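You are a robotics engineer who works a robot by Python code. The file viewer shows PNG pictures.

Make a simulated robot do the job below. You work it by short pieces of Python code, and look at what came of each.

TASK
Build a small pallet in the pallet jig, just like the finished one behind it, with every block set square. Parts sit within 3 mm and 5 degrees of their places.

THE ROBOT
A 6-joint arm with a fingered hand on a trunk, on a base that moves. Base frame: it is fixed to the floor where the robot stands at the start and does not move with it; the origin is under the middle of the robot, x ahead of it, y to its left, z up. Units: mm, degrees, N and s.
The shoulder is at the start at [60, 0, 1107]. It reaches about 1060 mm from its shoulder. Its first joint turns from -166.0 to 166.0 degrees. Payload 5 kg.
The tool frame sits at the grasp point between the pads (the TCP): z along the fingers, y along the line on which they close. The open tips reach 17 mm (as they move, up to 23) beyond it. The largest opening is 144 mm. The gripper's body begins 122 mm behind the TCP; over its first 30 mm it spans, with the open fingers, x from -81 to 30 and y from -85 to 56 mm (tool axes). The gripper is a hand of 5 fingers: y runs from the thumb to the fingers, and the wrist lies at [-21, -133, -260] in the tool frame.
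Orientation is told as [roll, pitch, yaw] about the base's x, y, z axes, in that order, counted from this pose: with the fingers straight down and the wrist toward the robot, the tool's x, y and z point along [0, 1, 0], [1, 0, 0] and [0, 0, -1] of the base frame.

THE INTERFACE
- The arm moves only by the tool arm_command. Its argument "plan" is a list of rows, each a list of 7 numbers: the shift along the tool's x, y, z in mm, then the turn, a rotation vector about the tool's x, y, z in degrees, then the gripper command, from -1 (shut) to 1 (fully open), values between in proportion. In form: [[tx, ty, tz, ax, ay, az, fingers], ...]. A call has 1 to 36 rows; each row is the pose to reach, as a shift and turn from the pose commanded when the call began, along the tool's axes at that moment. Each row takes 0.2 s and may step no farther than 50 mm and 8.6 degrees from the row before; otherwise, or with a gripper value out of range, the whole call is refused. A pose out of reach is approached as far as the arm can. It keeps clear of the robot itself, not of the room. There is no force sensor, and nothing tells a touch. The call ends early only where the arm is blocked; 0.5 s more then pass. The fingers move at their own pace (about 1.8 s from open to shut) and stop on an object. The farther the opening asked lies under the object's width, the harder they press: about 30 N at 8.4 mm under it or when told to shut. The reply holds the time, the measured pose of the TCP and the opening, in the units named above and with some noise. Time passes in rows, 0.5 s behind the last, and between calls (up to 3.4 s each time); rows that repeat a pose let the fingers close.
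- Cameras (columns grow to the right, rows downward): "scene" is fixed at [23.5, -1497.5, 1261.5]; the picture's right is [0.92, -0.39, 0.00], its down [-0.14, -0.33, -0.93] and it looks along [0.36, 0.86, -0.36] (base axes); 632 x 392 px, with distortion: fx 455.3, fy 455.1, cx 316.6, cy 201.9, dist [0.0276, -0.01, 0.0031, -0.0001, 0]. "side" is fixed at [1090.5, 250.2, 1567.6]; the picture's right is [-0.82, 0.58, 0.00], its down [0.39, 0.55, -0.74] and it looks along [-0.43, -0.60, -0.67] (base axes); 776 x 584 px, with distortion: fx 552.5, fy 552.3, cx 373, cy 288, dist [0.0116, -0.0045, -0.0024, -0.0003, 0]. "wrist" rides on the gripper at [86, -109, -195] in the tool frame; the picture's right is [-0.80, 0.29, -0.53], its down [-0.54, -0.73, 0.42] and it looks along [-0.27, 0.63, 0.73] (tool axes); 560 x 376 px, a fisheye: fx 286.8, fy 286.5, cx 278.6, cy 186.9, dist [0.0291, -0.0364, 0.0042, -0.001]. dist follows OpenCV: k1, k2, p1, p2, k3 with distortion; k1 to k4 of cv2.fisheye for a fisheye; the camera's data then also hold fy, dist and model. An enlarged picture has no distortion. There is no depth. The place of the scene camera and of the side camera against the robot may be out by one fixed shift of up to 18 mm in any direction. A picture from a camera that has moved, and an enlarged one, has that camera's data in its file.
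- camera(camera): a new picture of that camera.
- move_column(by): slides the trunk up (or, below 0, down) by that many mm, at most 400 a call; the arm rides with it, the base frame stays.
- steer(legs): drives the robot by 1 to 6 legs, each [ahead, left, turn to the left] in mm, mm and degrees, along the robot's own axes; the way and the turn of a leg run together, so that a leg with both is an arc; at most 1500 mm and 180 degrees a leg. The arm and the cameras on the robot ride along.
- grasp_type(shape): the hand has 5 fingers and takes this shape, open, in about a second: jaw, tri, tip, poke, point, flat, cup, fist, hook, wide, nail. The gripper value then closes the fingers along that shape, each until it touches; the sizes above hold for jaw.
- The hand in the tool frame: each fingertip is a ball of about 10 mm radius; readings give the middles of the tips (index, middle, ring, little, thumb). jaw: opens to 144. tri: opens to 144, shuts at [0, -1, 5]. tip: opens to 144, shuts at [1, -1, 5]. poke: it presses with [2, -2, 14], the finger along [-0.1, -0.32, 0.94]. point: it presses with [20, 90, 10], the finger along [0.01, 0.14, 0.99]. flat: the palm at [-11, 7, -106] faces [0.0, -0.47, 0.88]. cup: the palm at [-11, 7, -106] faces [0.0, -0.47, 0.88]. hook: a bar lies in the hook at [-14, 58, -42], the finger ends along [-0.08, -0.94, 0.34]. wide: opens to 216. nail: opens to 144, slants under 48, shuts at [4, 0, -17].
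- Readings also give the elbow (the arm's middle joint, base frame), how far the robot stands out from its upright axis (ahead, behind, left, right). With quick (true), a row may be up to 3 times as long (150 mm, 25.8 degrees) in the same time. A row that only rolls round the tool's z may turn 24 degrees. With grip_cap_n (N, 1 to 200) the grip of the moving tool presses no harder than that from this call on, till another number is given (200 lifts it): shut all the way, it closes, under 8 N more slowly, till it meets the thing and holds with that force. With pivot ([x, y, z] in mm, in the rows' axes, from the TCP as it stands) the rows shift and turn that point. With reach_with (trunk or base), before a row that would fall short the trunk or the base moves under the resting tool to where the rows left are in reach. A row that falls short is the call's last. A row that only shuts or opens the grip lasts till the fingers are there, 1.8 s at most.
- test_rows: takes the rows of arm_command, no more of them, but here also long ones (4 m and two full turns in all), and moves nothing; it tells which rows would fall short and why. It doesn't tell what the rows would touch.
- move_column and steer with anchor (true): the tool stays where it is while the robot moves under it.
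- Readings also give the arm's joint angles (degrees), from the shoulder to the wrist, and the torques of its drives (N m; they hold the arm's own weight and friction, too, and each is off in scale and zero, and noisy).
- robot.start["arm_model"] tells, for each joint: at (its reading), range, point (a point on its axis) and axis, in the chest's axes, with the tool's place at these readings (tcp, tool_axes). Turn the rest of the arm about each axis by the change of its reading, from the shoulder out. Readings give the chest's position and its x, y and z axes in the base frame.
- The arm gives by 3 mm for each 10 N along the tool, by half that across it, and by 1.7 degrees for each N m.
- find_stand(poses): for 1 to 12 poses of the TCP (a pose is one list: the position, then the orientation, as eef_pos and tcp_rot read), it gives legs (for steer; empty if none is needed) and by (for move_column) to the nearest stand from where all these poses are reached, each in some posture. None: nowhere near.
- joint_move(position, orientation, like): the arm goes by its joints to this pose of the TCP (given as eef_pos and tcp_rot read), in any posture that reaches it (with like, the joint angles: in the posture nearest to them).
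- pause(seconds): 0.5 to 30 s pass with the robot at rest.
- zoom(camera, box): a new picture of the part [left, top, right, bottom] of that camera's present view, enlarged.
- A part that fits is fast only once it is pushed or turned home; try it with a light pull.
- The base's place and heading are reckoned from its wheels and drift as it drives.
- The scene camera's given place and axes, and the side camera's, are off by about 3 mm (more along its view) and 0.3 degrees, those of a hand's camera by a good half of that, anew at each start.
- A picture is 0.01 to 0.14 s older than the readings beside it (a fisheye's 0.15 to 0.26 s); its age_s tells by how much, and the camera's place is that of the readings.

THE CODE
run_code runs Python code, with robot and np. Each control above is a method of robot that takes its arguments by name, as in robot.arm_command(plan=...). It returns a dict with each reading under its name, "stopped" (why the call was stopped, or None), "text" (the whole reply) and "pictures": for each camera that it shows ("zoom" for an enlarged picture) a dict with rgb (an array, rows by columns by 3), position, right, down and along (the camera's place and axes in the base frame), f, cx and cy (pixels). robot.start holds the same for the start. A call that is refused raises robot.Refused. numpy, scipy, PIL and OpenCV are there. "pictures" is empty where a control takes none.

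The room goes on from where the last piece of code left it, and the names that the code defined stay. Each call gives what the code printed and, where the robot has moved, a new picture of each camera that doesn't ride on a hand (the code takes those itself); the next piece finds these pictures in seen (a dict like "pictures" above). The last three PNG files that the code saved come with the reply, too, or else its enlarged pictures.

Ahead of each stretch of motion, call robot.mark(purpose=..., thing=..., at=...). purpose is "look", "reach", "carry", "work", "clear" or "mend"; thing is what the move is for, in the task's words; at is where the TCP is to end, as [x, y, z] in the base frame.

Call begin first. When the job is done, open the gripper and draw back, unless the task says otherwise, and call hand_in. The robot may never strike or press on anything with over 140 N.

Request:
begin()

```text
The code runs in /workdir/runs/start0.
time_s: 0.0
eef_pos: [-93.5, -440.3, 1077.9]
tcp_rot: [0.0, -0.1, -0.1]
gripper_width: 143.8
shape: jaw
fingertips: [[8.9, 80.9, 5.2], [-15.8, 82.3, 5.2], [-38.6, 83.1, 1.0], [-61.2, 80.2, -25.9], [0.7, -83.1, 3.8]]
joint angles: [121.8, 17.1, 0.0, 91.7, -6.3, 113.0, -163.4]
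joint torques: [-0.33, -23.67, -0.6, -20.53, 2.51, 1.67, -0.22]
elbow: [-16.3, -119.9, 1436.3]
trunk travel left (down, up): [-516.0, 74.0]
robot x, y, heading: [2.2, -1.7, -0.0]
stands out: [319.0, 319.0, 319.0, 529.0]
chest position: [-1.8, -0.5, 1105.7]
chest axes: [[1.0, 0.0, 0.0011], [0.0, 1.0, 0.0009], [-0.0011, -0.0009, 1.0]]
at 0 s; pictures: scene, side
```

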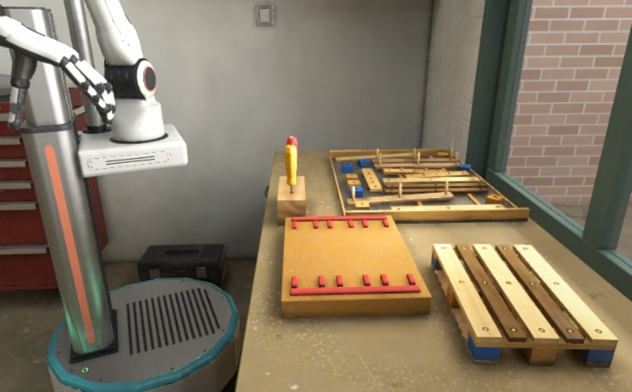

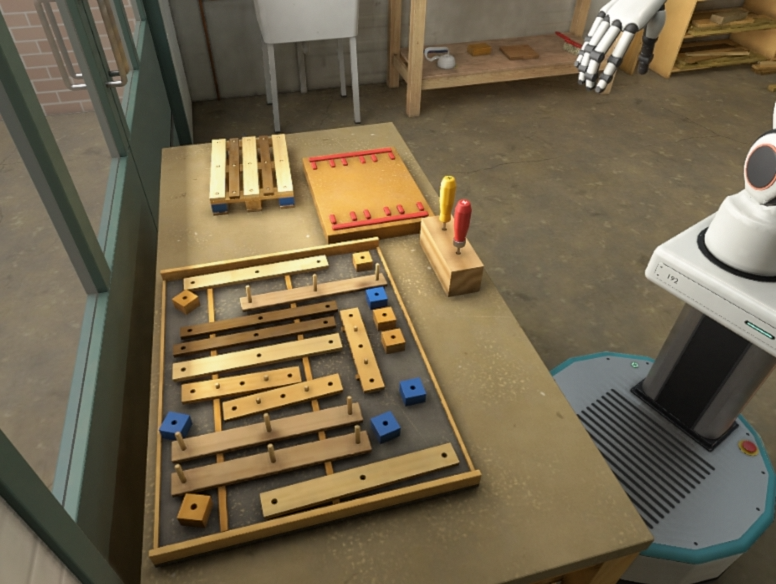

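```python
import numpy as np, cv2, json
from PIL import Image
print(robot.start.keys())
for k,v in robot.start.items():
    if k!='pictures': print(k,v)
for k,v in robot.start['pictures'].items():
    print(k,{a:b for a,b in v.items() if a!='rgb'})
z=robot.zoom(camera='scene',box=[420,230,632,380])
print({a:b for a,b in z['pictures']['zoom'].items() if a!='rgb'}, z['pictures']['zoom']['rgb'].shape)
Image.fromarray(z['pictures']['zoom']['rgb']).save('a.png')
z=robot.zoom(camera='side',box=[190,120,320,220])
Image.fromarray(z['pictures']['zoom']['rgb']).save('b.png')
z=robot.zoom(camera='side',box=[140,230,490,570])
Image.fromarray(z['pictures']['zoom']['rgb']).save('c.png')
```

```text
dict_keys(['stopped', 'text', 'time_s', 'eef_pos', 'tcp_rot', 'gripper_width', 'shape', 'fingertips', 'joint angles', 'joint torques', 'elbow', 'trunk travel left (down, up)', 'robot x, y, heading', 'stands out', 'chest position', 'chest axes', 'pictures', 'arm_model'])
stopped None
text time_s: 0.0
eef_pos: [-93.5, -440.3, 1077.9]
tcp_rot: [0.0, -0.1, -0.1]
gripper_width: 143.8
shape: jaw
fingertips: [[8.9, 80.9, 5.2], [-15.8, 82.3, 5.2], [-38.6, 83.1, 1.0], [-61.2, 80.2, -25.9], [0.7, -83.1, 3.8]]
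joint angles: [121.8, 17.1, 0.0, 91.7, -6.3, 113.0, -163.4]
joint torques: [-0.33, -23.67, -0.6, -20.53, 2.51, 1.67, -0.22]
elbow: [-16.3, -119.9, 1436.3]
trunk travel left (down, up): [-516.0, 74.0]
robot x, y, heading: [2.2, -1.7, -0.0]
stands out: [319.0, 319.0, 319.0, 529.0]
chest position: [-1.8, -0.5, 1105.7]
chest axes: [[1.0, 0.0, 0.0011], [0.0, 1.0, 0.0009], [-0.0011, -0.0009, 1.0]]
time_s 0.0
eef_pos [-93.5, -440.3, 1077.9]
tcp_rot [0.0, -0.1, -0.1]
gripper_width 143.8
shape jaw
fingertips [[8.9, 80.9, 5.2], [-15.8, 82.3, 5.2], [-38.6, 83.1, 1.0], [-61.2, 80.2, -25.9], [0.7, -83.1, 3.8]]
joint angles [121.8, 17.1, 0.0, 91.7, -6.3, 113.0, -163.4]
joint torques [-0.33, -23.67, -0.6, -20.53, 2.51, 1.67, -0.22]
elbow [-16.3, -119.9, 1436.3]
trunk travel left (down, up) [-516.0, 74.0]
robot x, y, heading [2.2, -1.7, -0.0]
stands out [319.0, 319.0, 319.0, 529.0]
chest position [-1.8, -0.5, 1105.7]
chest axes [[1.0, 0.0, 0.0011], [0.0, 1.0, 0.0009], [-0.0011, -0.0009, 1.0]]
arm_model {'at': [121.81, 17.06, 0.0, 91.7, -6.27, 113.0, -163.39], 'range': [[-164.0, 164.0], [-84.0, 118.0], [0.0, 0.0], [2.0, 147.0], [-164.0, 164.0], [-164.0, 164.0], [-172.0, 172.0]], 'point': [[61.0, 0.8, -171.5], [61.2, 1.0, 0.2], [44.9, -25.4, 101.7], [-12.9, -118.7, 327.0], [-85.1, -235.1, 322.1], [-224.4, -459.7, 232.7], [-182.3, -459.7, 176.7]], 'axis': [[-0.0011, -0.0009, -1.0], [0.8498, -0.527, -0.0004], [0.0, 0.0, 0.0], [0.8498, -0.527, -0.0004], [-0.4994, -0.805, -0.3204], [0.4977, -0.8305, -0.2502], [0.6009, -0.0013, -0.7994]], 'slides': [False, False, False, False, False, False, False], 'tcp': [-91.3, -438.7, -27.7], 'tool_axes': [[0.0009, 1.0, -0.001], [1.0, -0.0009, -0.0012], [-0.0012, -0.001, -1.0]]}
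scene {'position': array([   23.5, -1497.5,  1261.5]), 'right': array([ 0.92  , -0.3919,  0.    ]), 'down': array([-0.1426, -0.3348, -0.9314]), 'along': array([ 0.365 ,  0.8569, -0.364 ]), 'f': 455.3, 'cx': 316.6, 'cy': 201.9, 'fy': 455.1, 'dist': array([ 0.0276, -0.01  ,  0.0031, -0.0001,  0.    ]), 'model': 'radial', 'age_s': 0.055}
wrist {'position': array([-202.7, -354.7, 1271.4]), 'right': array([ 0.2817, -0.7973,  0.5339]), 'down': array([-0.7264, -0.5408, -0.4243]), 'along': array([ 0.6269, -0.2683, -0.7314]), 'f': 286.8, 'cx': 278.6, 'cy': 186.9, 'fy': 286.5, 'dist': array([ 0.0291, -0.0364,  0.0042, -0.001 ]), 'model': 'fisheye', 'age_s': 0.234}
side {'position': array([1090.5,  250.2, 1567.6]), 'right': array([-0.8152,  0.5792,  0.    ]), 'down': array([ 0.3896,  0.5483, -0.74  ]), 'along': array([-0.4287, -0.6032, -0.6726]), 'f': 552.5, 'cx': 373.0, 'cy': 288.0, 'fy': 552.3, 'dist': array([ 0.0116, -0.0045, -0.0024, -0.0003,  0.    ]), 'model': 'radial', 'age_s': 0.098}
{'position': array([   23.5, -1497.5,  1261.5]), 'right': array([ 0.92  , -0.3919,  0.    ]), 'down': array([-0.1426, -0.3348, -0.9314]), 'along': array([ 0.365 ,  0.8569, -0.364 ]), 'f': 1186.4, 'cx': -224.3, 'cy': -70.7, 'age_s': 0.055} (389, 632, 3)
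at 0 s; pictures: a.png, b.png, c.png
```

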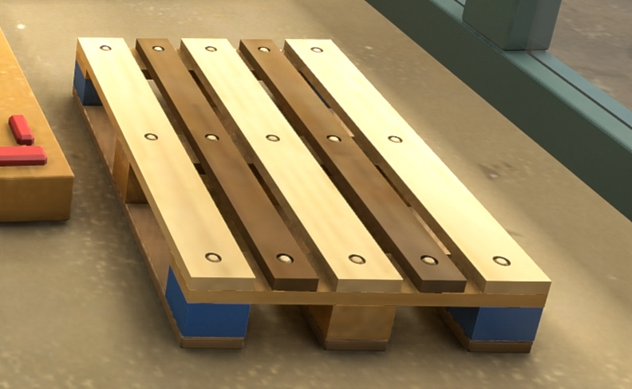

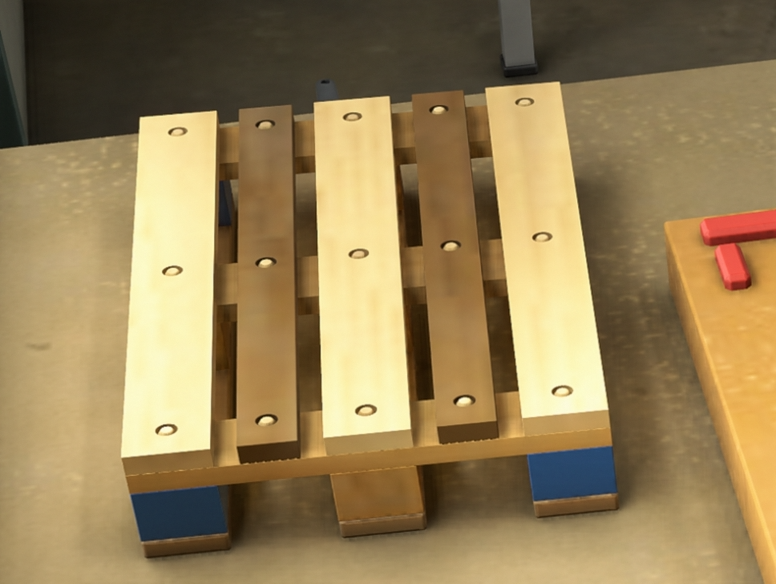

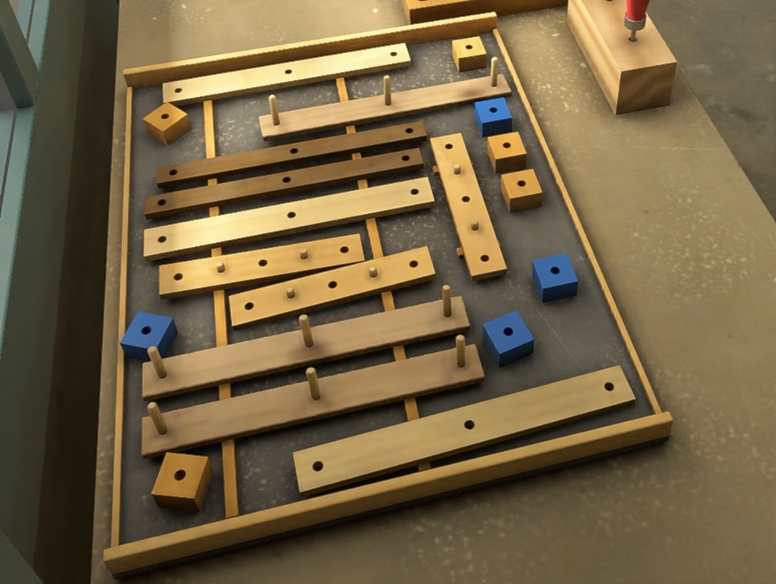

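```python
Z={}
def zoom(cam,box,name=None,save=None):
    z=robot.zoom(camera=cam,box=box)['pictures']['zoom']
    if name: Z[name]=z
    if save: Image.fromarray(z['rgb']).save(save)
    return z
zoom('scene',[270,205,440,325],'sc_jig','a.png')
zoom('side',[295,135,440,250],'si_jig','b.png')
zoom('scene',[320,135,540,230],'sc_tray','c.png')
for k,v in Z.items(): print(k,v['rgb'].shape,v['f'],v['cx'],v['cy'])
```

```text
sc_jig (389, 632, 3) 1482.6 191.2 -9.8
si_jig (584, 776, 3) 2810.7 415.7 776.5
sc_tray (389, 632, 3) 1315.2 -9.9 250.7
at 0 s; pictures: a.png, b.png, c.png
```

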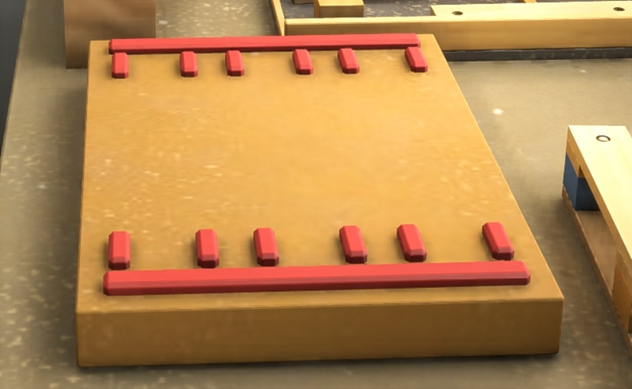

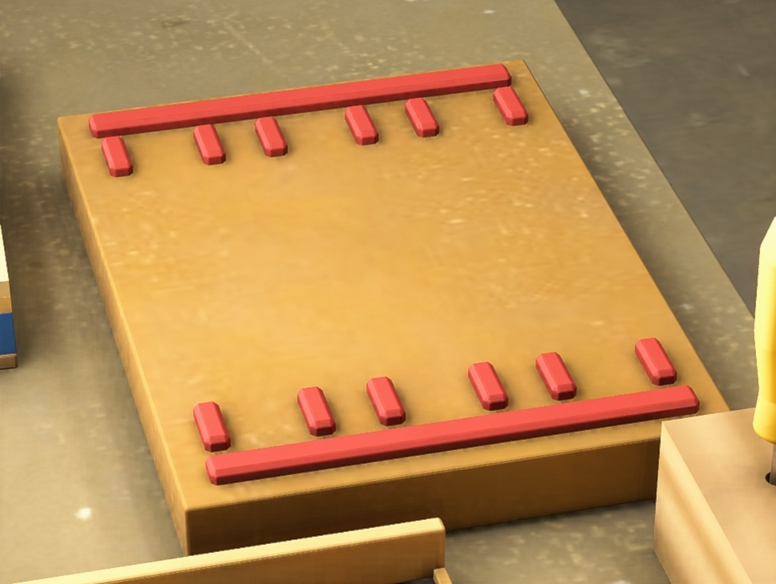

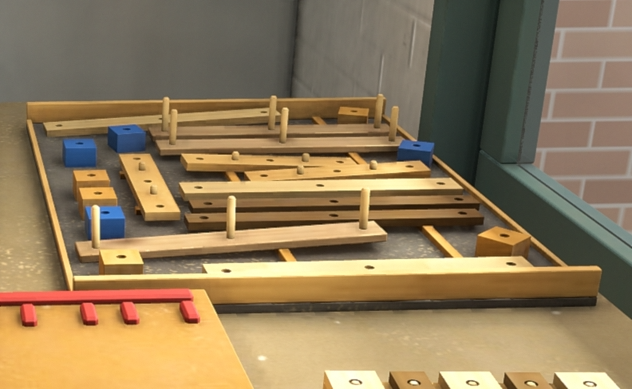

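```python
def ray(p,u,v):
    if 'dist' in p and p.get('model')=='fisheye':
        K=np.array([[p['f'],0,p['cx']],[0,p['fy'],p['cy']],[0,0,1.]])
        xy=cv2.fisheye.undistortPoints(np.array([[[u,v]]],float),K,np.array(p['dist'],float))[0,0]
    elif 'dist' in p:
        K=np.array([[p['f'],0,p['cx']],[0,p['fy'],p['cy']],[0,0,1.]])
        xy=cv2.undistortPoints(np.array([[[u,v]]],float),K,np.array(p['dist'],float))[0,0]
    else:
        xy=((u-p['cx'])/p['f'],(v-p['cy'])/p['f'])
    d=p['right']*xy[0]+p['down']*xy[1]+p['along']
    return np.array(p['position'],float),d/np.linalg.norm(d)
def proj(p,X):
    X=np.atleast_2d(np.array(X,float))-p['position']
    c=np.stack([X@p['right'],X@p['down'],X@p['along']],1)
    if 'dist' in p:
        K=np.array([[p['f'],0,p['cx']],[0,p['fy'],p['cy']],[0,0,1.]])
        if p.get('model')=='fisheye':
            return cv2.fisheye.projectPoints(c[None],np.zeros(3),np.zeros(3),K,np.array(p['dist'],float))[0][0]
        return cv2.projectPoints(c,np.zeros(3),np.zeros(3),K,np.array(p['dist'],float))[0][:,0]
    return np.stack([p['f']*c[:,0]/c[:,2]+p['cx'],p['f']*c[:,1]/c[:,2]+p['cy']],1)
def onz(p,u,v,z):
    o,d=ray(p,u,v); return o+d*(z-o[2])/d[2]
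def tri(obs):
    A=np.zeros((3,3));b=np.zeros(3);R=[]
    for p,u,v in obs:
        o,d=ray(p,u,v);M=np.eye(3)-np.outer(d,d);A+=M;b+=M@o;R.append((o,M))
    X=np.linalg.solve(A,b)
    return X,[float(np.linalg.norm(M@(X-o))) for o,M in R]
np.set_printoptions(precision=1,suppress=True,linewidth=160)
def mosaic(cam,box,S=6,n=1):
    base=robot.start['pictures'][cam]
    H,W=base['rgb'].shape[:2]
    f=base['f']*S
    l,t,r,b=box
    out=np.zeros(((b-t)*S,(r-l)*S,3),np.float32); wt=np.zeros(out.shape[:2],np.float32)
    cx=(base['cx']-l)*S; cy=(base['cy']-t)*S
    tw,th=W/S,H/S
    nx=int(np.ceil((r-l-tw)/(tw*0.85)))+1 if r-l>tw else 1; ny=int(np.ceil((b-t-th)/(th*0.85)))+1 if b-t>th else 1
    for y0 in np.linspace(t,max(t,b-th),ny):
      for x0 in np.linspace(l,max(l,r-tw),nx):
        for k in range(n):
            z=robot.zoom(camera=cam,box=[float(x0),float(y0),float(min(W,x0+tw)),float(min(H,y0+th))])['pictures']['zoom']
            s=f/z['f']
            M=np.array([[s,0,cx-s*z['cx']],[0,s,cy-s*z['cy']]])
            im=cv2.warpAffine(z['rgb'].astype(np.float32),M,out.shape[1::-1],flags=cv2.INTER_LINEAR)
            m=np.zeros(z['rgb'].shape[:2],np.float32); m[3:-3,3:-3]=1
            m=cv2.warpAffine(m,M,out.shape[1::-1]); m=(m>0.99).astype(np.float32)
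            out+=im*m[...,None]; wt+=m
    rgb=(out/np.maximum(wt,1e-3)[...,None]).clip(0,255).astype(np.uint8)
    return dict(rgb=rgb,position=z['position'],right=z['right'],down=z['down'],along=z['along'],f=f,cx=cx,cy=cy)
import time
t=time.time()
SI0=mosaic('side',[140,115,500,570])
SC0=mosaic('scene',[265,125,630,375])
print(time.time()-t)
Image.fromarray(SI0['rgb']).save('SI0.png'); Image.fromarray(SC0['rgb']).save('SC0.png')
```

```text
86.01905393600464
at 0 s; pictures: none, as the robot has not moved
```

```python
from PIL import ImageDraw
def crop(p,box,fn,s=1,grid=100,pts=None,lines=None):
    l,t,r,b=[int(x) for x in box]
    im=Image.fromarray(p['rgb']).crop((l,t,r,b)).resize((int((r-l)*s),int((b-t)*s)),Image.BICUBIC)
    d=ImageDraw.Draw(im)
    if grid:
        for x in range((l//grid+1)*grid,r,grid):
            d.line([((x+.5-l)*s,0),((x+.5-l)*s,8)],fill=(0,255,255)); d.text(((x-l)*s+2,8),str(x),fill=(0,255,255))
        for y in range((t//grid+1)*grid,b,grid):
            d.line([(0,(y+.5-t)*s),(8,(y+.5-t)*s)],fill=(0,255,255)); d.text((10,(y-t)*s-4),str(y),fill=(0,255,255))
    if pts is not None:
        for u,v in pts:
            x,y=(u+.5-l)*s,(v+.5-t)*s
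            d.line([(x-4,y),(x+4,y)],fill=(0,255,0)); d.line([(x,y-4),(x,y+4)],fill=(0,255,0))
    if lines is not None:
        for L in lines:
            d.line([((u+.5-l)*s,(v+.5-t)*s) for u,v in L],fill=(0,255,0))
    im.save(fn)
print(SI0['rgb'].shape,SC0['rgb'].shape)
import os
os.remove('SI0.png');os.remove('SC0.png')
crop(SI0,[0,700,1150,1750],'a.png')
crop(SI0,[950,700,2100,1750],'b.png')
crop(SI0,[0,1600,1150,2730],'c.png')
```

```text
(2730, 2160, 3) (1500, 2190, 3)
at 0 s; pictures: a.png, b.png, c.png
```

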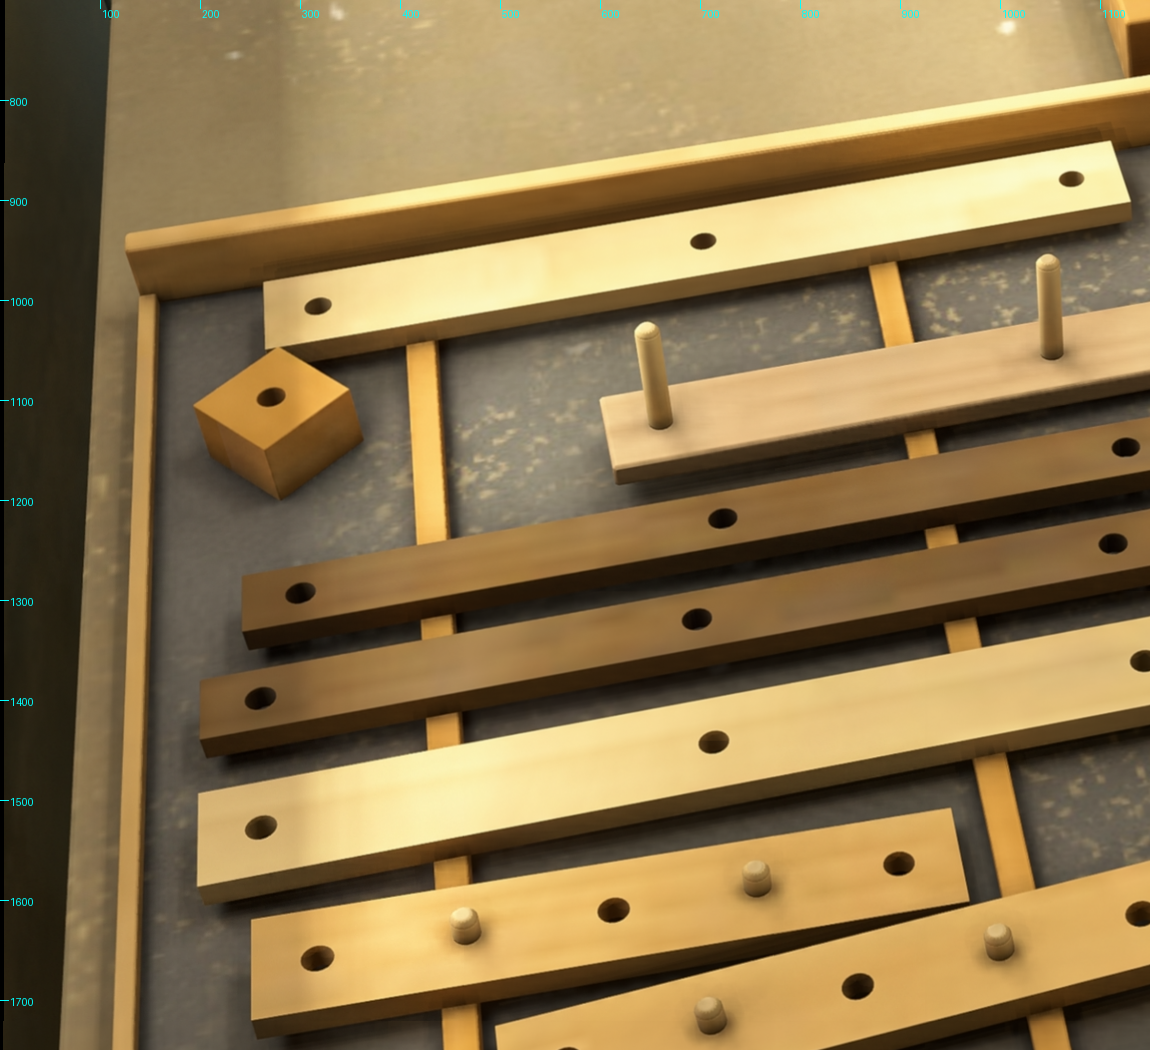

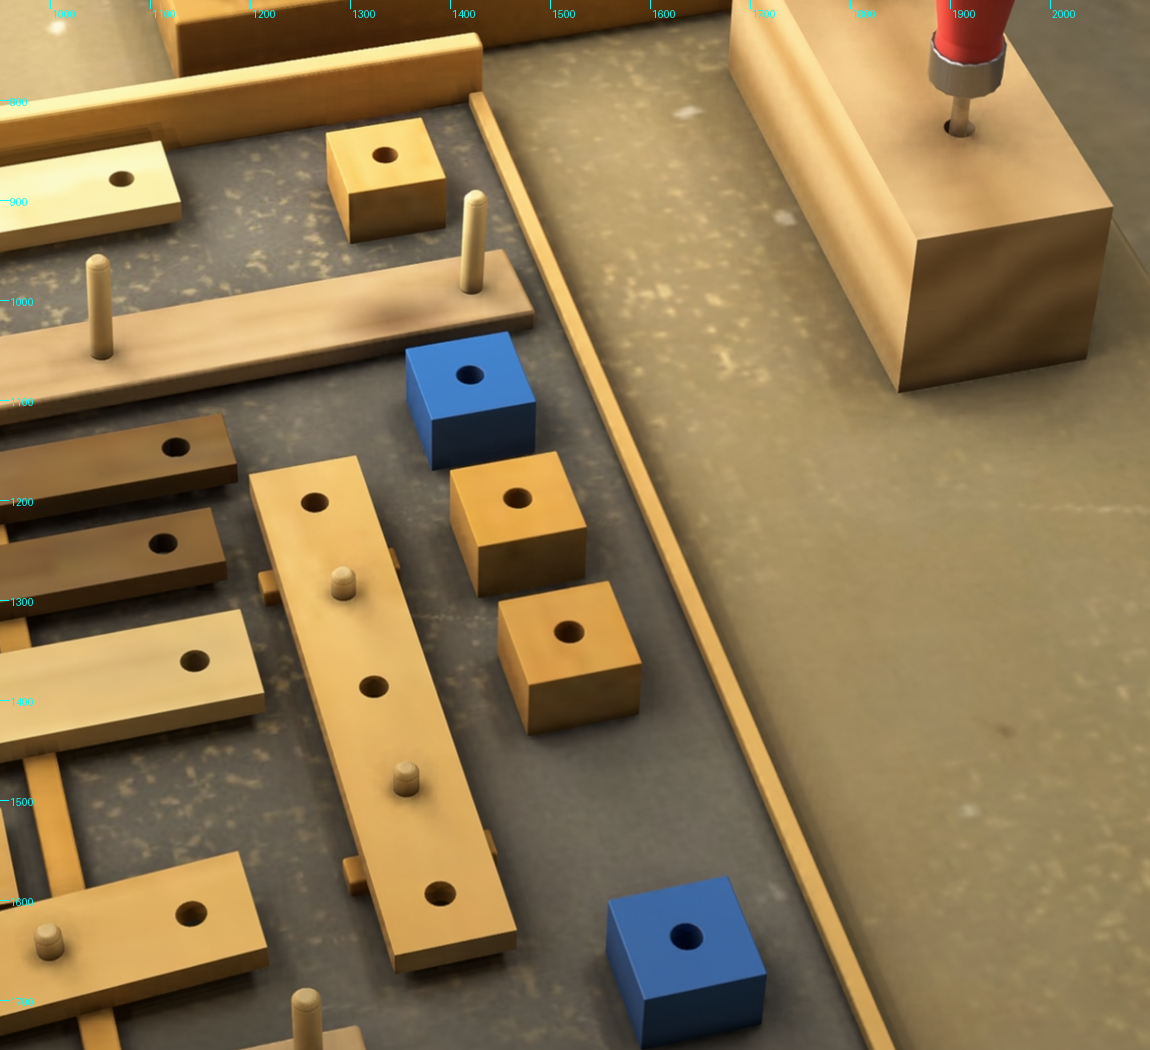

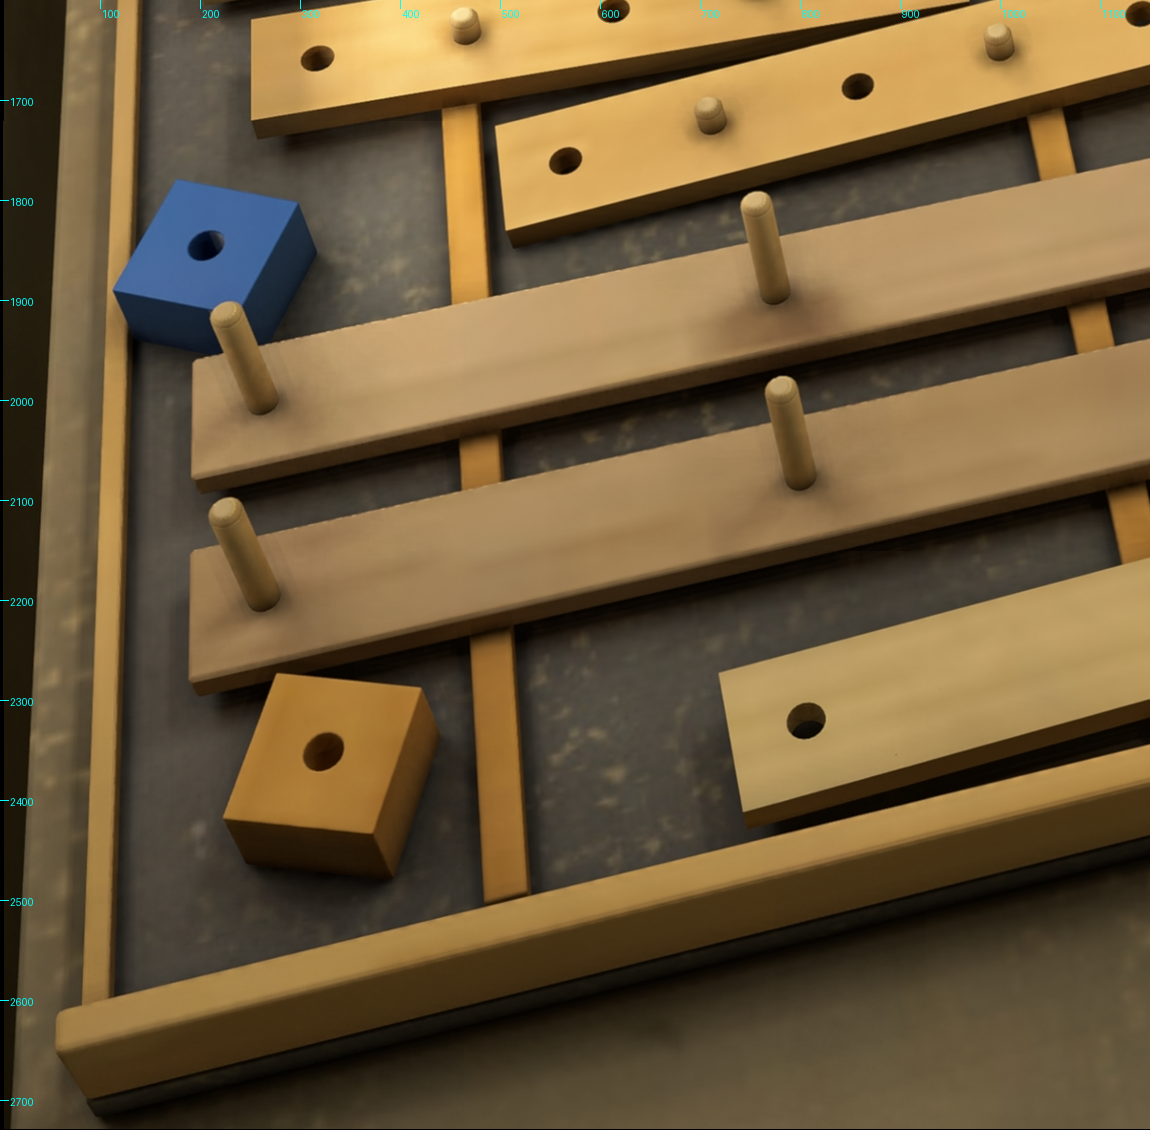

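```python
crop(SI0,[1000,1600,2160,2600],'a.png')
crop(SI0,[380,80,1000,640],'b.png',s=2)
crop(SI0,[950,150,1800,800],'c.png',s=1.5)
```

```text
at 0 s; pictures: a.png, b.png, c.png
```

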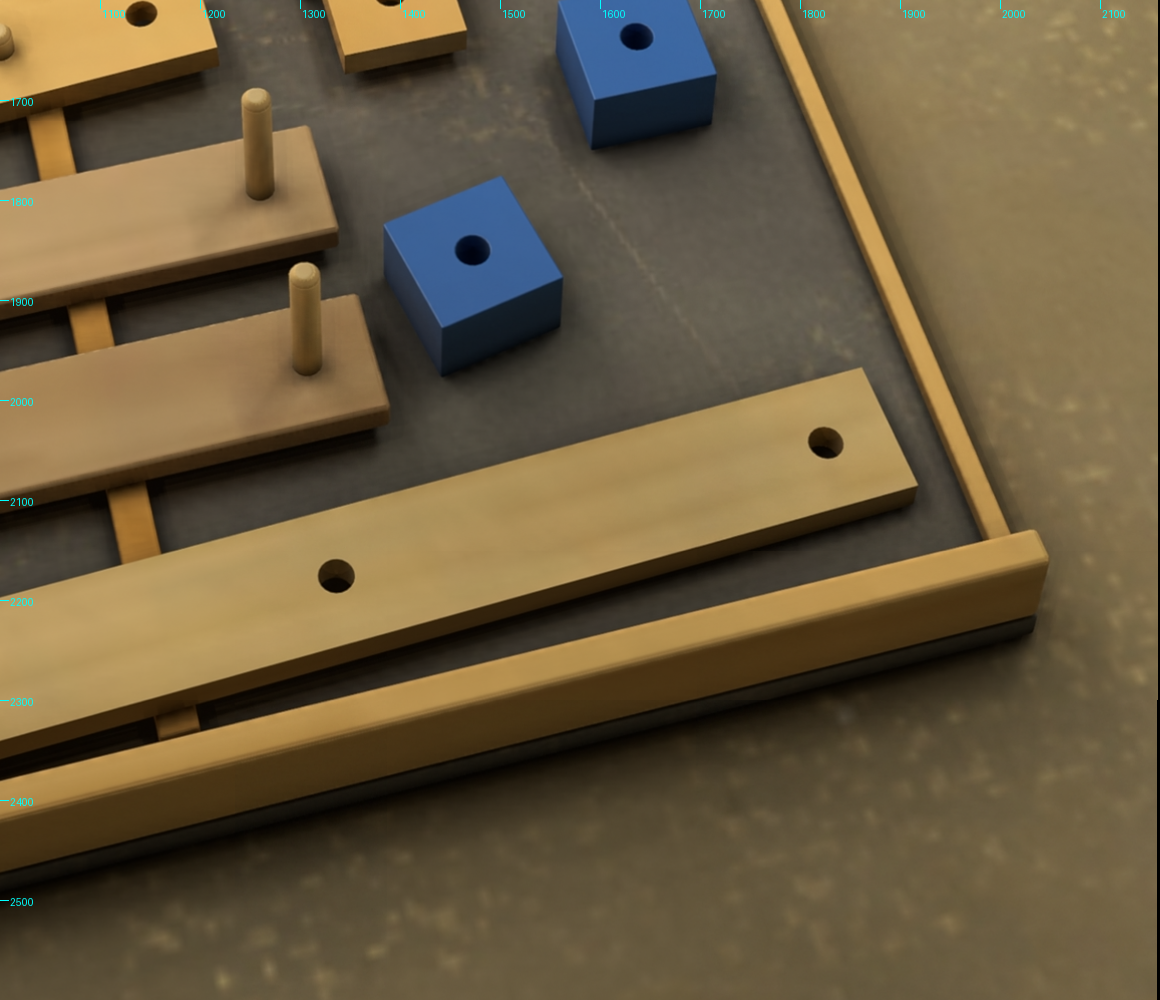

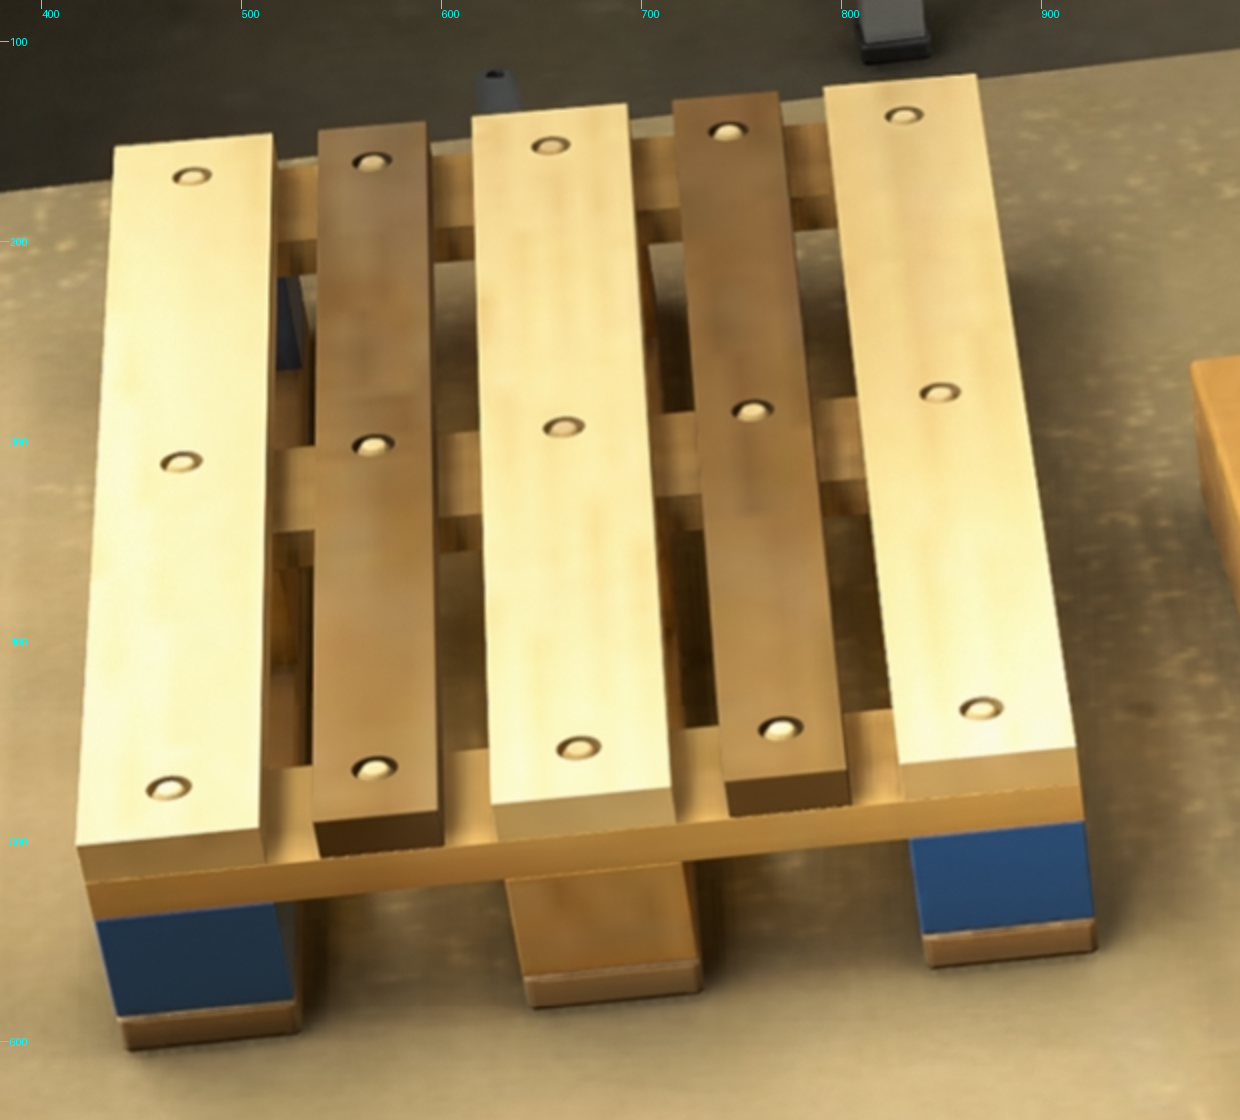

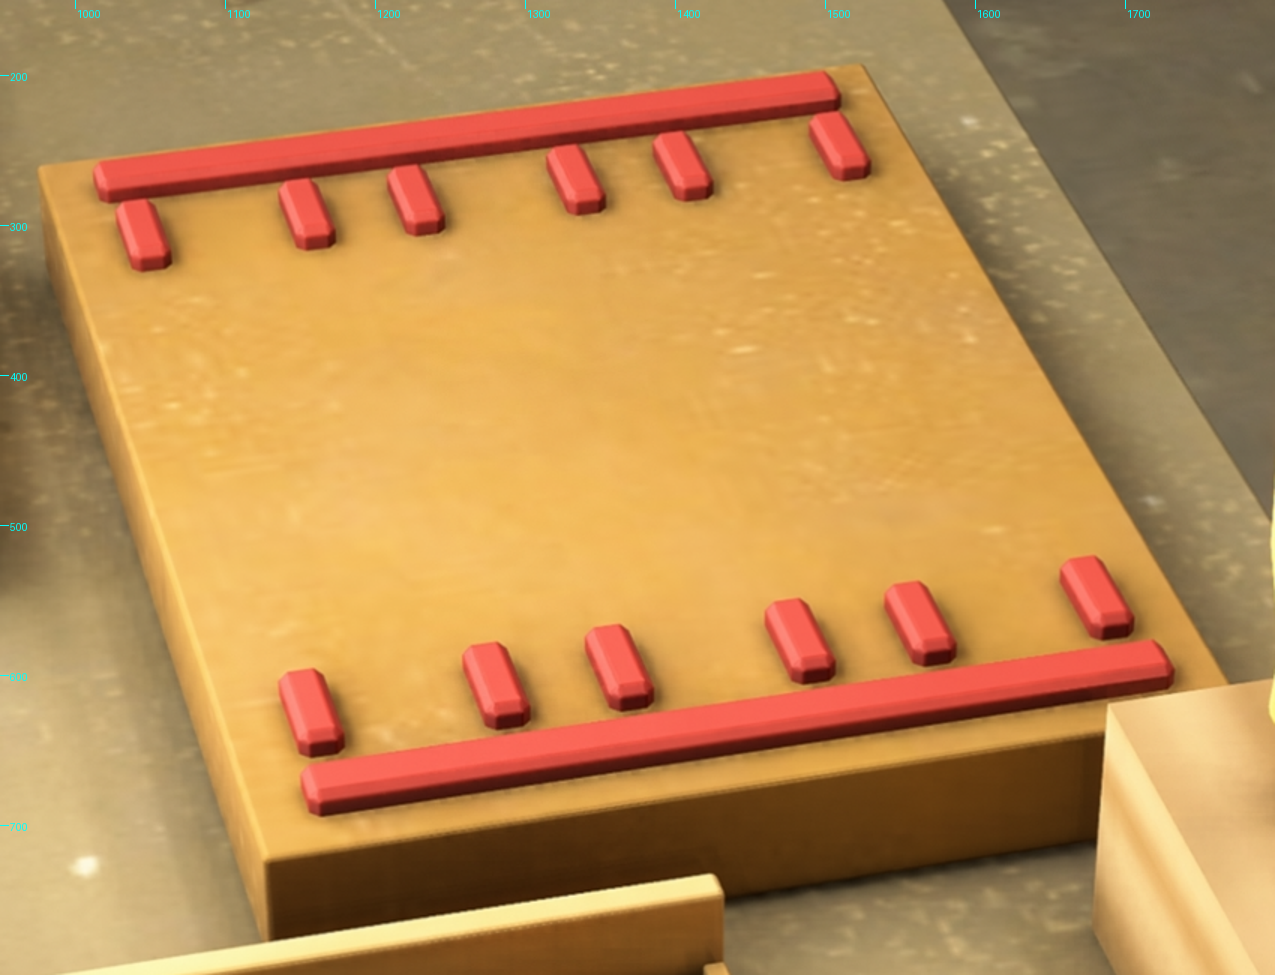

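```python
crop(SC0,[350,100,1650,620],'a.png')
crop(SC0,[950,650,2190,1480],'b.png')
crop(SC0,[50,480,1050,1200],'c.png',s=1.2)
```

```text
at 0 s; pictures: a.png, b.png, c.png
```

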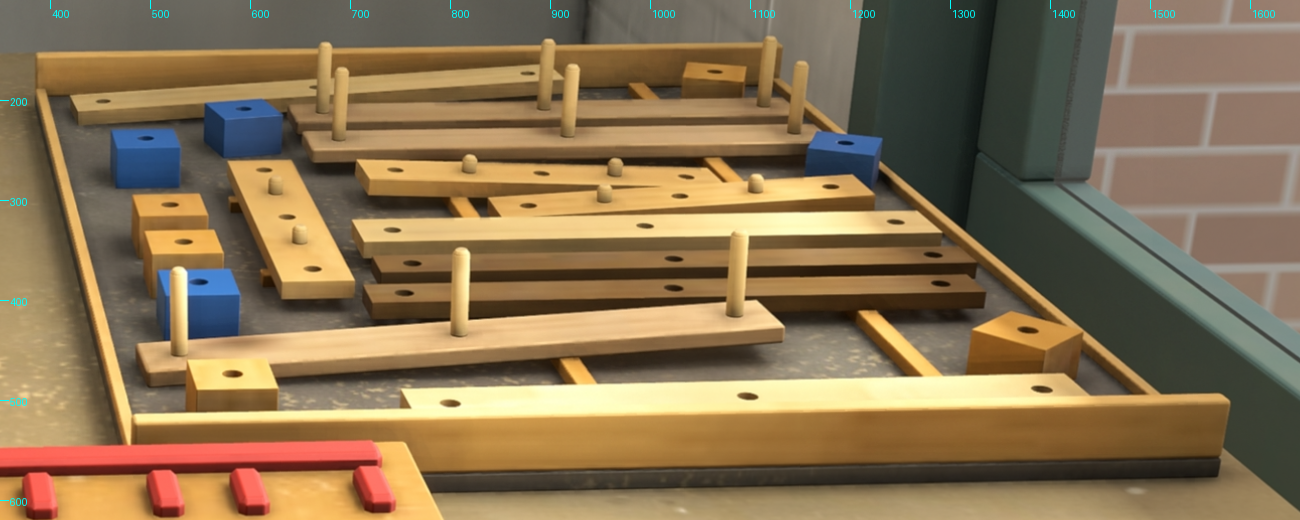

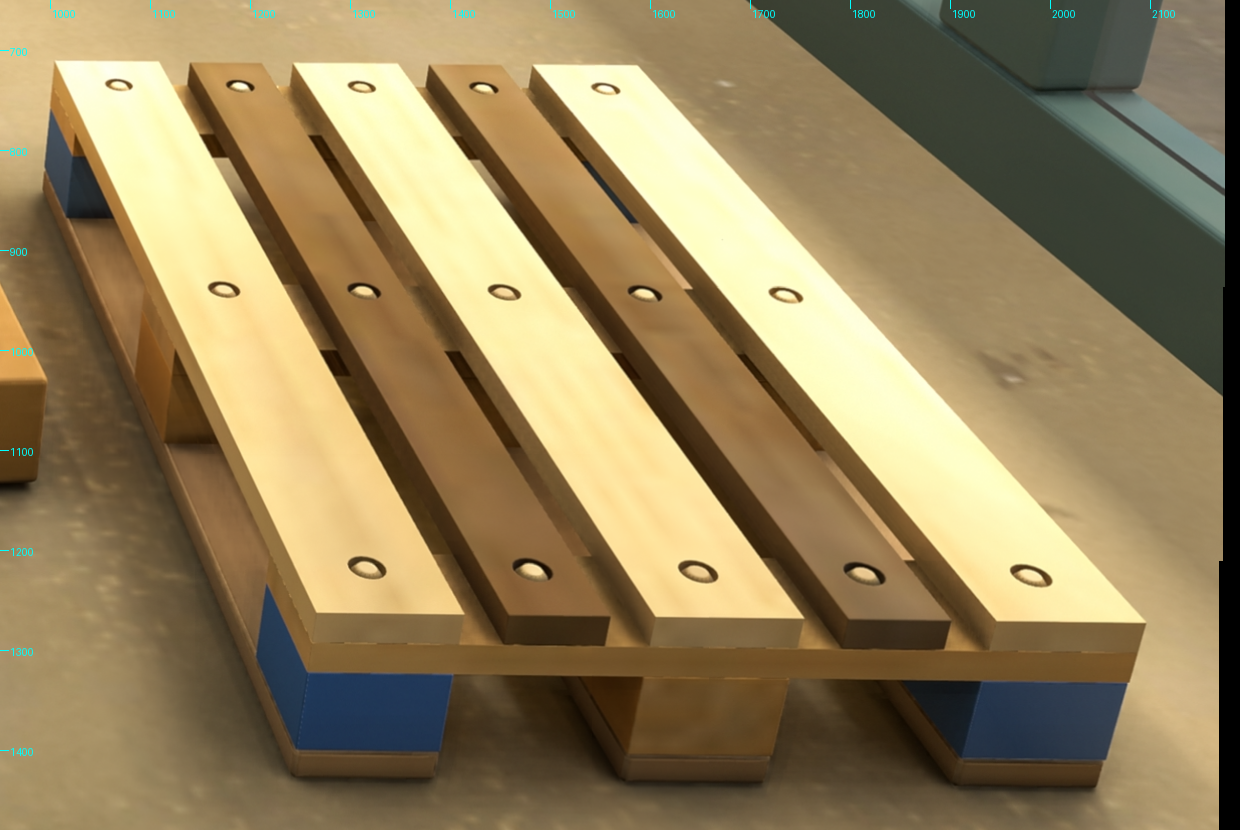

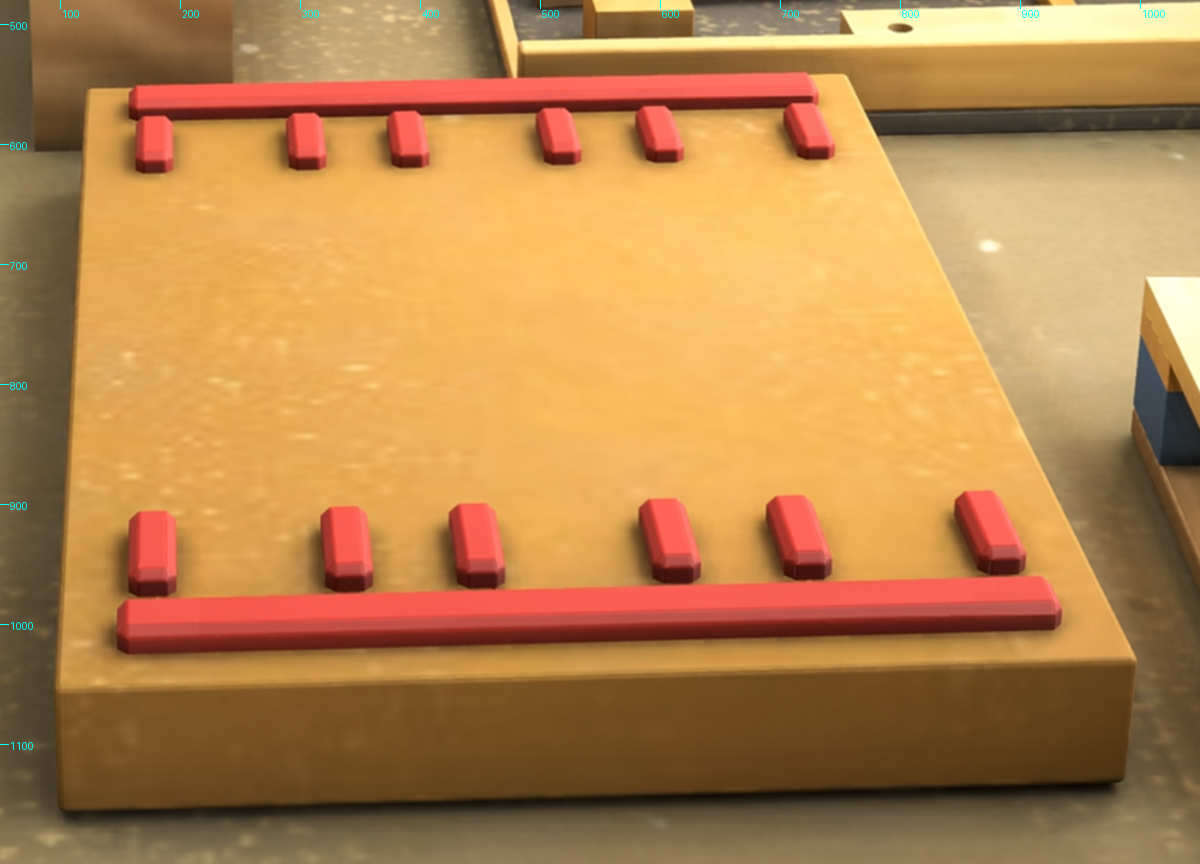

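```python
from scipy import ndimage as ndi
from scipy.optimize import least_squares
def hole(p,u,v,ru,rv=None,dbg=False):
    # outline of a dark hole: radial edge search then ellipse fit
    rv=rv or ru
    g=p['rgb'].astype(np.float32).max(2) if 'g' not in p else p['g']; p['g']=g
    for it in range(3):
        P=[]
        for a in np.linspace(0,2*np.pi,48,endpoint=False):
            t=np.linspace(0.3,1.8,61)
            xs=u+t*ru*np.cos(a); ys=v+t*rv*np.sin(a)
            s=ndi.map_coordinates(g,[ys,xs],order=1)
            ds=ndi.gaussian_filter1d(s,1.5,order=1)
            i=np.argmax(ds[2:-2])+2
            den=ds[i-1]-2*ds[i]+ds[i+1]; fr=0.5*(ds[i-1]-ds[i+1])/den if den<0 else 0
            tt=t[i]+np.clip(fr,-1,1)*(t[1]-t[0])
            P.append((u+tt*ru*np.cos(a),v+tt*rv*np.sin(a)))
        P=np.array(P)
        def res(x):
            d=P-x[:2]; A=np.array([[x[2],x[4]],[x[4],x[3]]]); q=d@np.linalg.inv(A); return (np.linalg.norm(q,axis=1)-1)*np.sqrt(ru*rv)
        x=least_squares(res,[u,v,ru,rv,0],loss='cauchy',f_scale=0.4).x
        u,v=x[:2]
    return x
corr={
'W1':[((317,1005),(1391,489)),((703,941),(1097,496)),((1071,878),(800,503))],
'D1':[((300,1292),(1290,383)),((722,1218),(1023,388)),((1125,1147),(754,393))],
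'D2':[((260,1398),(1283,355)),((696,1318),(1023,358)),((1113,1243),(762,363))],
'W2':[((260,1527),(1245,321)),((713,1441),(995,326)),((1144,1360),(742,330))],
'C1':[((317,1657),(1180,287)),((613,1610),(1030,296)),((898,1563),(878,306))],
'C2':[((565,1760),(1036,277)),((857,1686),(891,273)),((1141,1613),(745,270))],
'C3':[((1264,1202),(662,369)),((1323,1386),(637,317)),((1390,1593),(614,270))],
'W3':[((806,2320),(877,173)),((1825,2042),(453,201))],
'K1':[((1334,854),(583,474))],'B1':[((1419,1074),(549,382))],'K2':[((1467,1197),(533,342))],'K3':[((1519,1331),(520,304))],
'B2':[((1636,1636),(495,238))],'B3':[((1472,1849),(594,208))],'K4':[((271,1096),(1377,430))],'B4':[((206,1844),(1195,243))],'K5':[((323,2351),(1064,172))],
}
M0={}
for k,L in corr.items():
    M0[k]=[]
    for a,b in L:
        r=13+ (a[1]-850)/1500*6
        ha=hole(SI0,*a,r,r*(0.62+(a[1]-850)/1500*0.33)); hb=hole(SC0,*b,7.5+(b[1]-170)/330*3.5,2.3+(b[1]-170)/330*1.7)
        X,e=tri([(SI0,*ha[:2]),(SC0,*hb[:2])])
        dist=(X-SI0['position'])@SI0['along']
        M0[k].append((ha[:2],hb[:2],X))
        print(k,ha,hb[:4],X,np.round(e[0],1),'dia',round(2*ha[2]*dist/SI0['f'],1))
    if len(L)>1: print('   span',np.linalg.norm(M0[k][0][2]-M0[k][-1][2]))
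```

```text
W1 [ 317.6 1005.9   13.5    8.6   -1.3] [1391.6  488.9   10.8    3.5] [ 900.9 -655.8  811.4] 0.0 dia 9.3
W1 [702.8 940.8  12.9   8.2  -0.8] [1097.4  495.9   10.4    3.6] [ 777.4 -610.6  811. ] 0.3 dia 9.1
W1 [1071.1  878.6   12.5    7.9   -0.4] [799.9 502.9  10.3   3.6] [ 653.8 -565.6  810.5] 0.6 dia 9.0
   span 263.1110563253047
D1 [ 300.1 1292.6   15.    10.4   -1.6] [1290.3  383.3    9.7    3. ] [ 956.7 -529.6  811.7] 0.5 dia 9.4
D1 [ 722.3 1218.1   14.5   10.    -0.9] [1023.2  387.6    9.7    3.1] [ 833.8 -482.9  811.3] 0.8 dia 9.3
D1 [1125.4 1147.    14.1    9.6   -0.3] [753.8 392.5   9.5   3.1] [ 710.7 -436.5  810.6] 1.1 dia 9.2
   span 263.08882444468236
D2 [ 260.  1397.9   15.6   11.2   -1.7] [1282.7  354.4    9.4    2.9] [ 983.1 -494.5  811.9] 0.6 dia 9.4
D2 [ 696.5 1318.8   15.    10.8   -1. ] [  24027.5 -446115.9       3.3      -1.1] [ -159.  -2431.6 -1343.9] 358.2 dia 37.1
D2 [1112.8 1243.3   14.4   10.3   -0.4] [761.8 362.9   9.2   2.8] [ 737.2 -401.2  810.8] 1.2 dia 9.2
   span 263.0140761160819
W2 [ 260.5 1527.    15.9   11.9   -1.7] [1245.3  321.6    8.9    2.5] [1001.5 -446.   812. ] 0.8 dia 9.3
W2 [ 713.4 1441.7   15.2   11.4   -1. ] [    854.7 -114235.2       3.2      -1.1] [ -234.9 -2836.9 -2078.3] 309.9 dia 44.7
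W2 [1144.4 1360.6   14.7   10.9   -0.4] [742.  329.6   8.6   2.8] [ 755.6 -352.8  810.9] 1.4 dia 9.0
   span 262.99573084578674
C1 [ 317.  1658.    16.7   12.7   -1.5] [   7189.  -292661.7    2643.6  -60322.5] [  199.8 -2217.4 -1104. ] 600.3 dia 37.0
C1 [ 613.2 1609.8   16.    12.5   -1. ] [  -4455.2 -254941.1    1969.1  -37767.1] [ -125.5 -2952.6 -2448.5] 370.5 dia 49.9
C1 [ 898.5 1563.3   15.6   12.    -0.5] [   6168.4 -113344.3       3.1      -1.1] [ -542.8 -3006.9 -2745.4] 298.7 dia 52.5
   span 1966.9443203249232
C2 [ 565.1 1760.5   16.4   13.6   -1.7] [1036.1  276.4    8.1    2.1] [ 962.7 -323.6  806. ] 1.2 dia 9.0
C2 [ 857.3 1686.    16.    13.2   -1.1] [891.1 272.9   7.9   2.5] [ 885.7 -296.5  809.5] 1.5 dia 9.0
C2 [1140.8 1613.4   15.8   12.8   -0.7] [744.8 269.4   8.2   2.3] [ 808.5 -269.6  813.1] 1.8 dia 9.0
   span 163.47944574621621
C3 [1264.4 1202.1   13.9    9.8   -0.1] [  16494.6 -372433.4    3833.2 -101501.5] [ -588.7 -2493.2 -1652.9] 37.6 dia 38.1
C3 [1323.5 1386.3   14.8   11.1   -0.1] [   3354.2 -377963.2    5001.8 -163478.3] [ -650.4 -2646.5 -2177.8] 148.0 dia 44.7
C3 [1389.8 1593.3   15.7   12.5    0. ] [   3887.1 -209710.4   -1462.   -24738.6] [ -894.1 -2935.8 -3114.4] 218.4 dia 56.1
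   span 1557.349004123238
W3 [ 805.7 2320.3   19.4   18.2   -1.1] [877.4 173.    7.4   2. ] [ 985.  -136.5  815.5] 2.1 dia 9.2
W3 [1825.4 2042.3   17.6   15.7    1. ] [452.7 200.8   7.1   2.1] [734.2 -57.3 804.2] 2.5 dia 9.0
   span 263.2550787834353
K1 [1334.8  854.7   12.8    8.1    0. ] [  -1759.4 -408631.4    2136.5  -39711.3] [ -361.6 -2124.2  -667.2] 125.1 dia 27.6
B1 [1419.7 1074.5   14.     9.4    0.1] [     30.8 -210311.7       3.4      -1.2] [ -485.2 -2246.4 -1119.3] 191.9 dia 33.6
K2 [1467.3 1197.8   14.5   10.3    0.2] [  -3928.  -263539.5    1723.4  -30833.4] [ -503.3 -2265.4 -1309.9] 254.3 dia 36.1
K3 [1518.8 1331.5   15.2   11.2    0.2] [519.6 304.2   8.6   2.6] [ 658.5 -290.8  818.2] 1.7 dia 9.3
B2 [1636.2 1636.2   16.5   13.5    0.5] [495.3 237.9   7.8   2.3] [ 701.  -178.9  818.4] 2.1 dia 9.3
B3 [1472.1 1849.8   17.5   15.1    0.2] [593.2 208.3   7.8   2.2] [ 780.2 -148.6  818.8] 2.2 dia 9.3
K4 [ 270.8 1096.8   14.3    9.5   -1.4] [  45048.8 -553303.6    4673.  -133228.4] [  204.2 -1920.3  -182.1] 506.7 dia 24.7
B4 [ 205.9 1845.1   18.1   15.    -2.3] [1195.2  242.5    8.3    2.2] [1054.1 -343.1  820.3] 1.0 dia 9.6
K5 [ 323.1 2351.4   20.3   19.2   -2.4] [1064.4  171.3    7.9    2. ] [1081.4 -192.4  820.5] 1.7 dia 9.5
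at 0 s; pictures: none, as the robot has not moved
```

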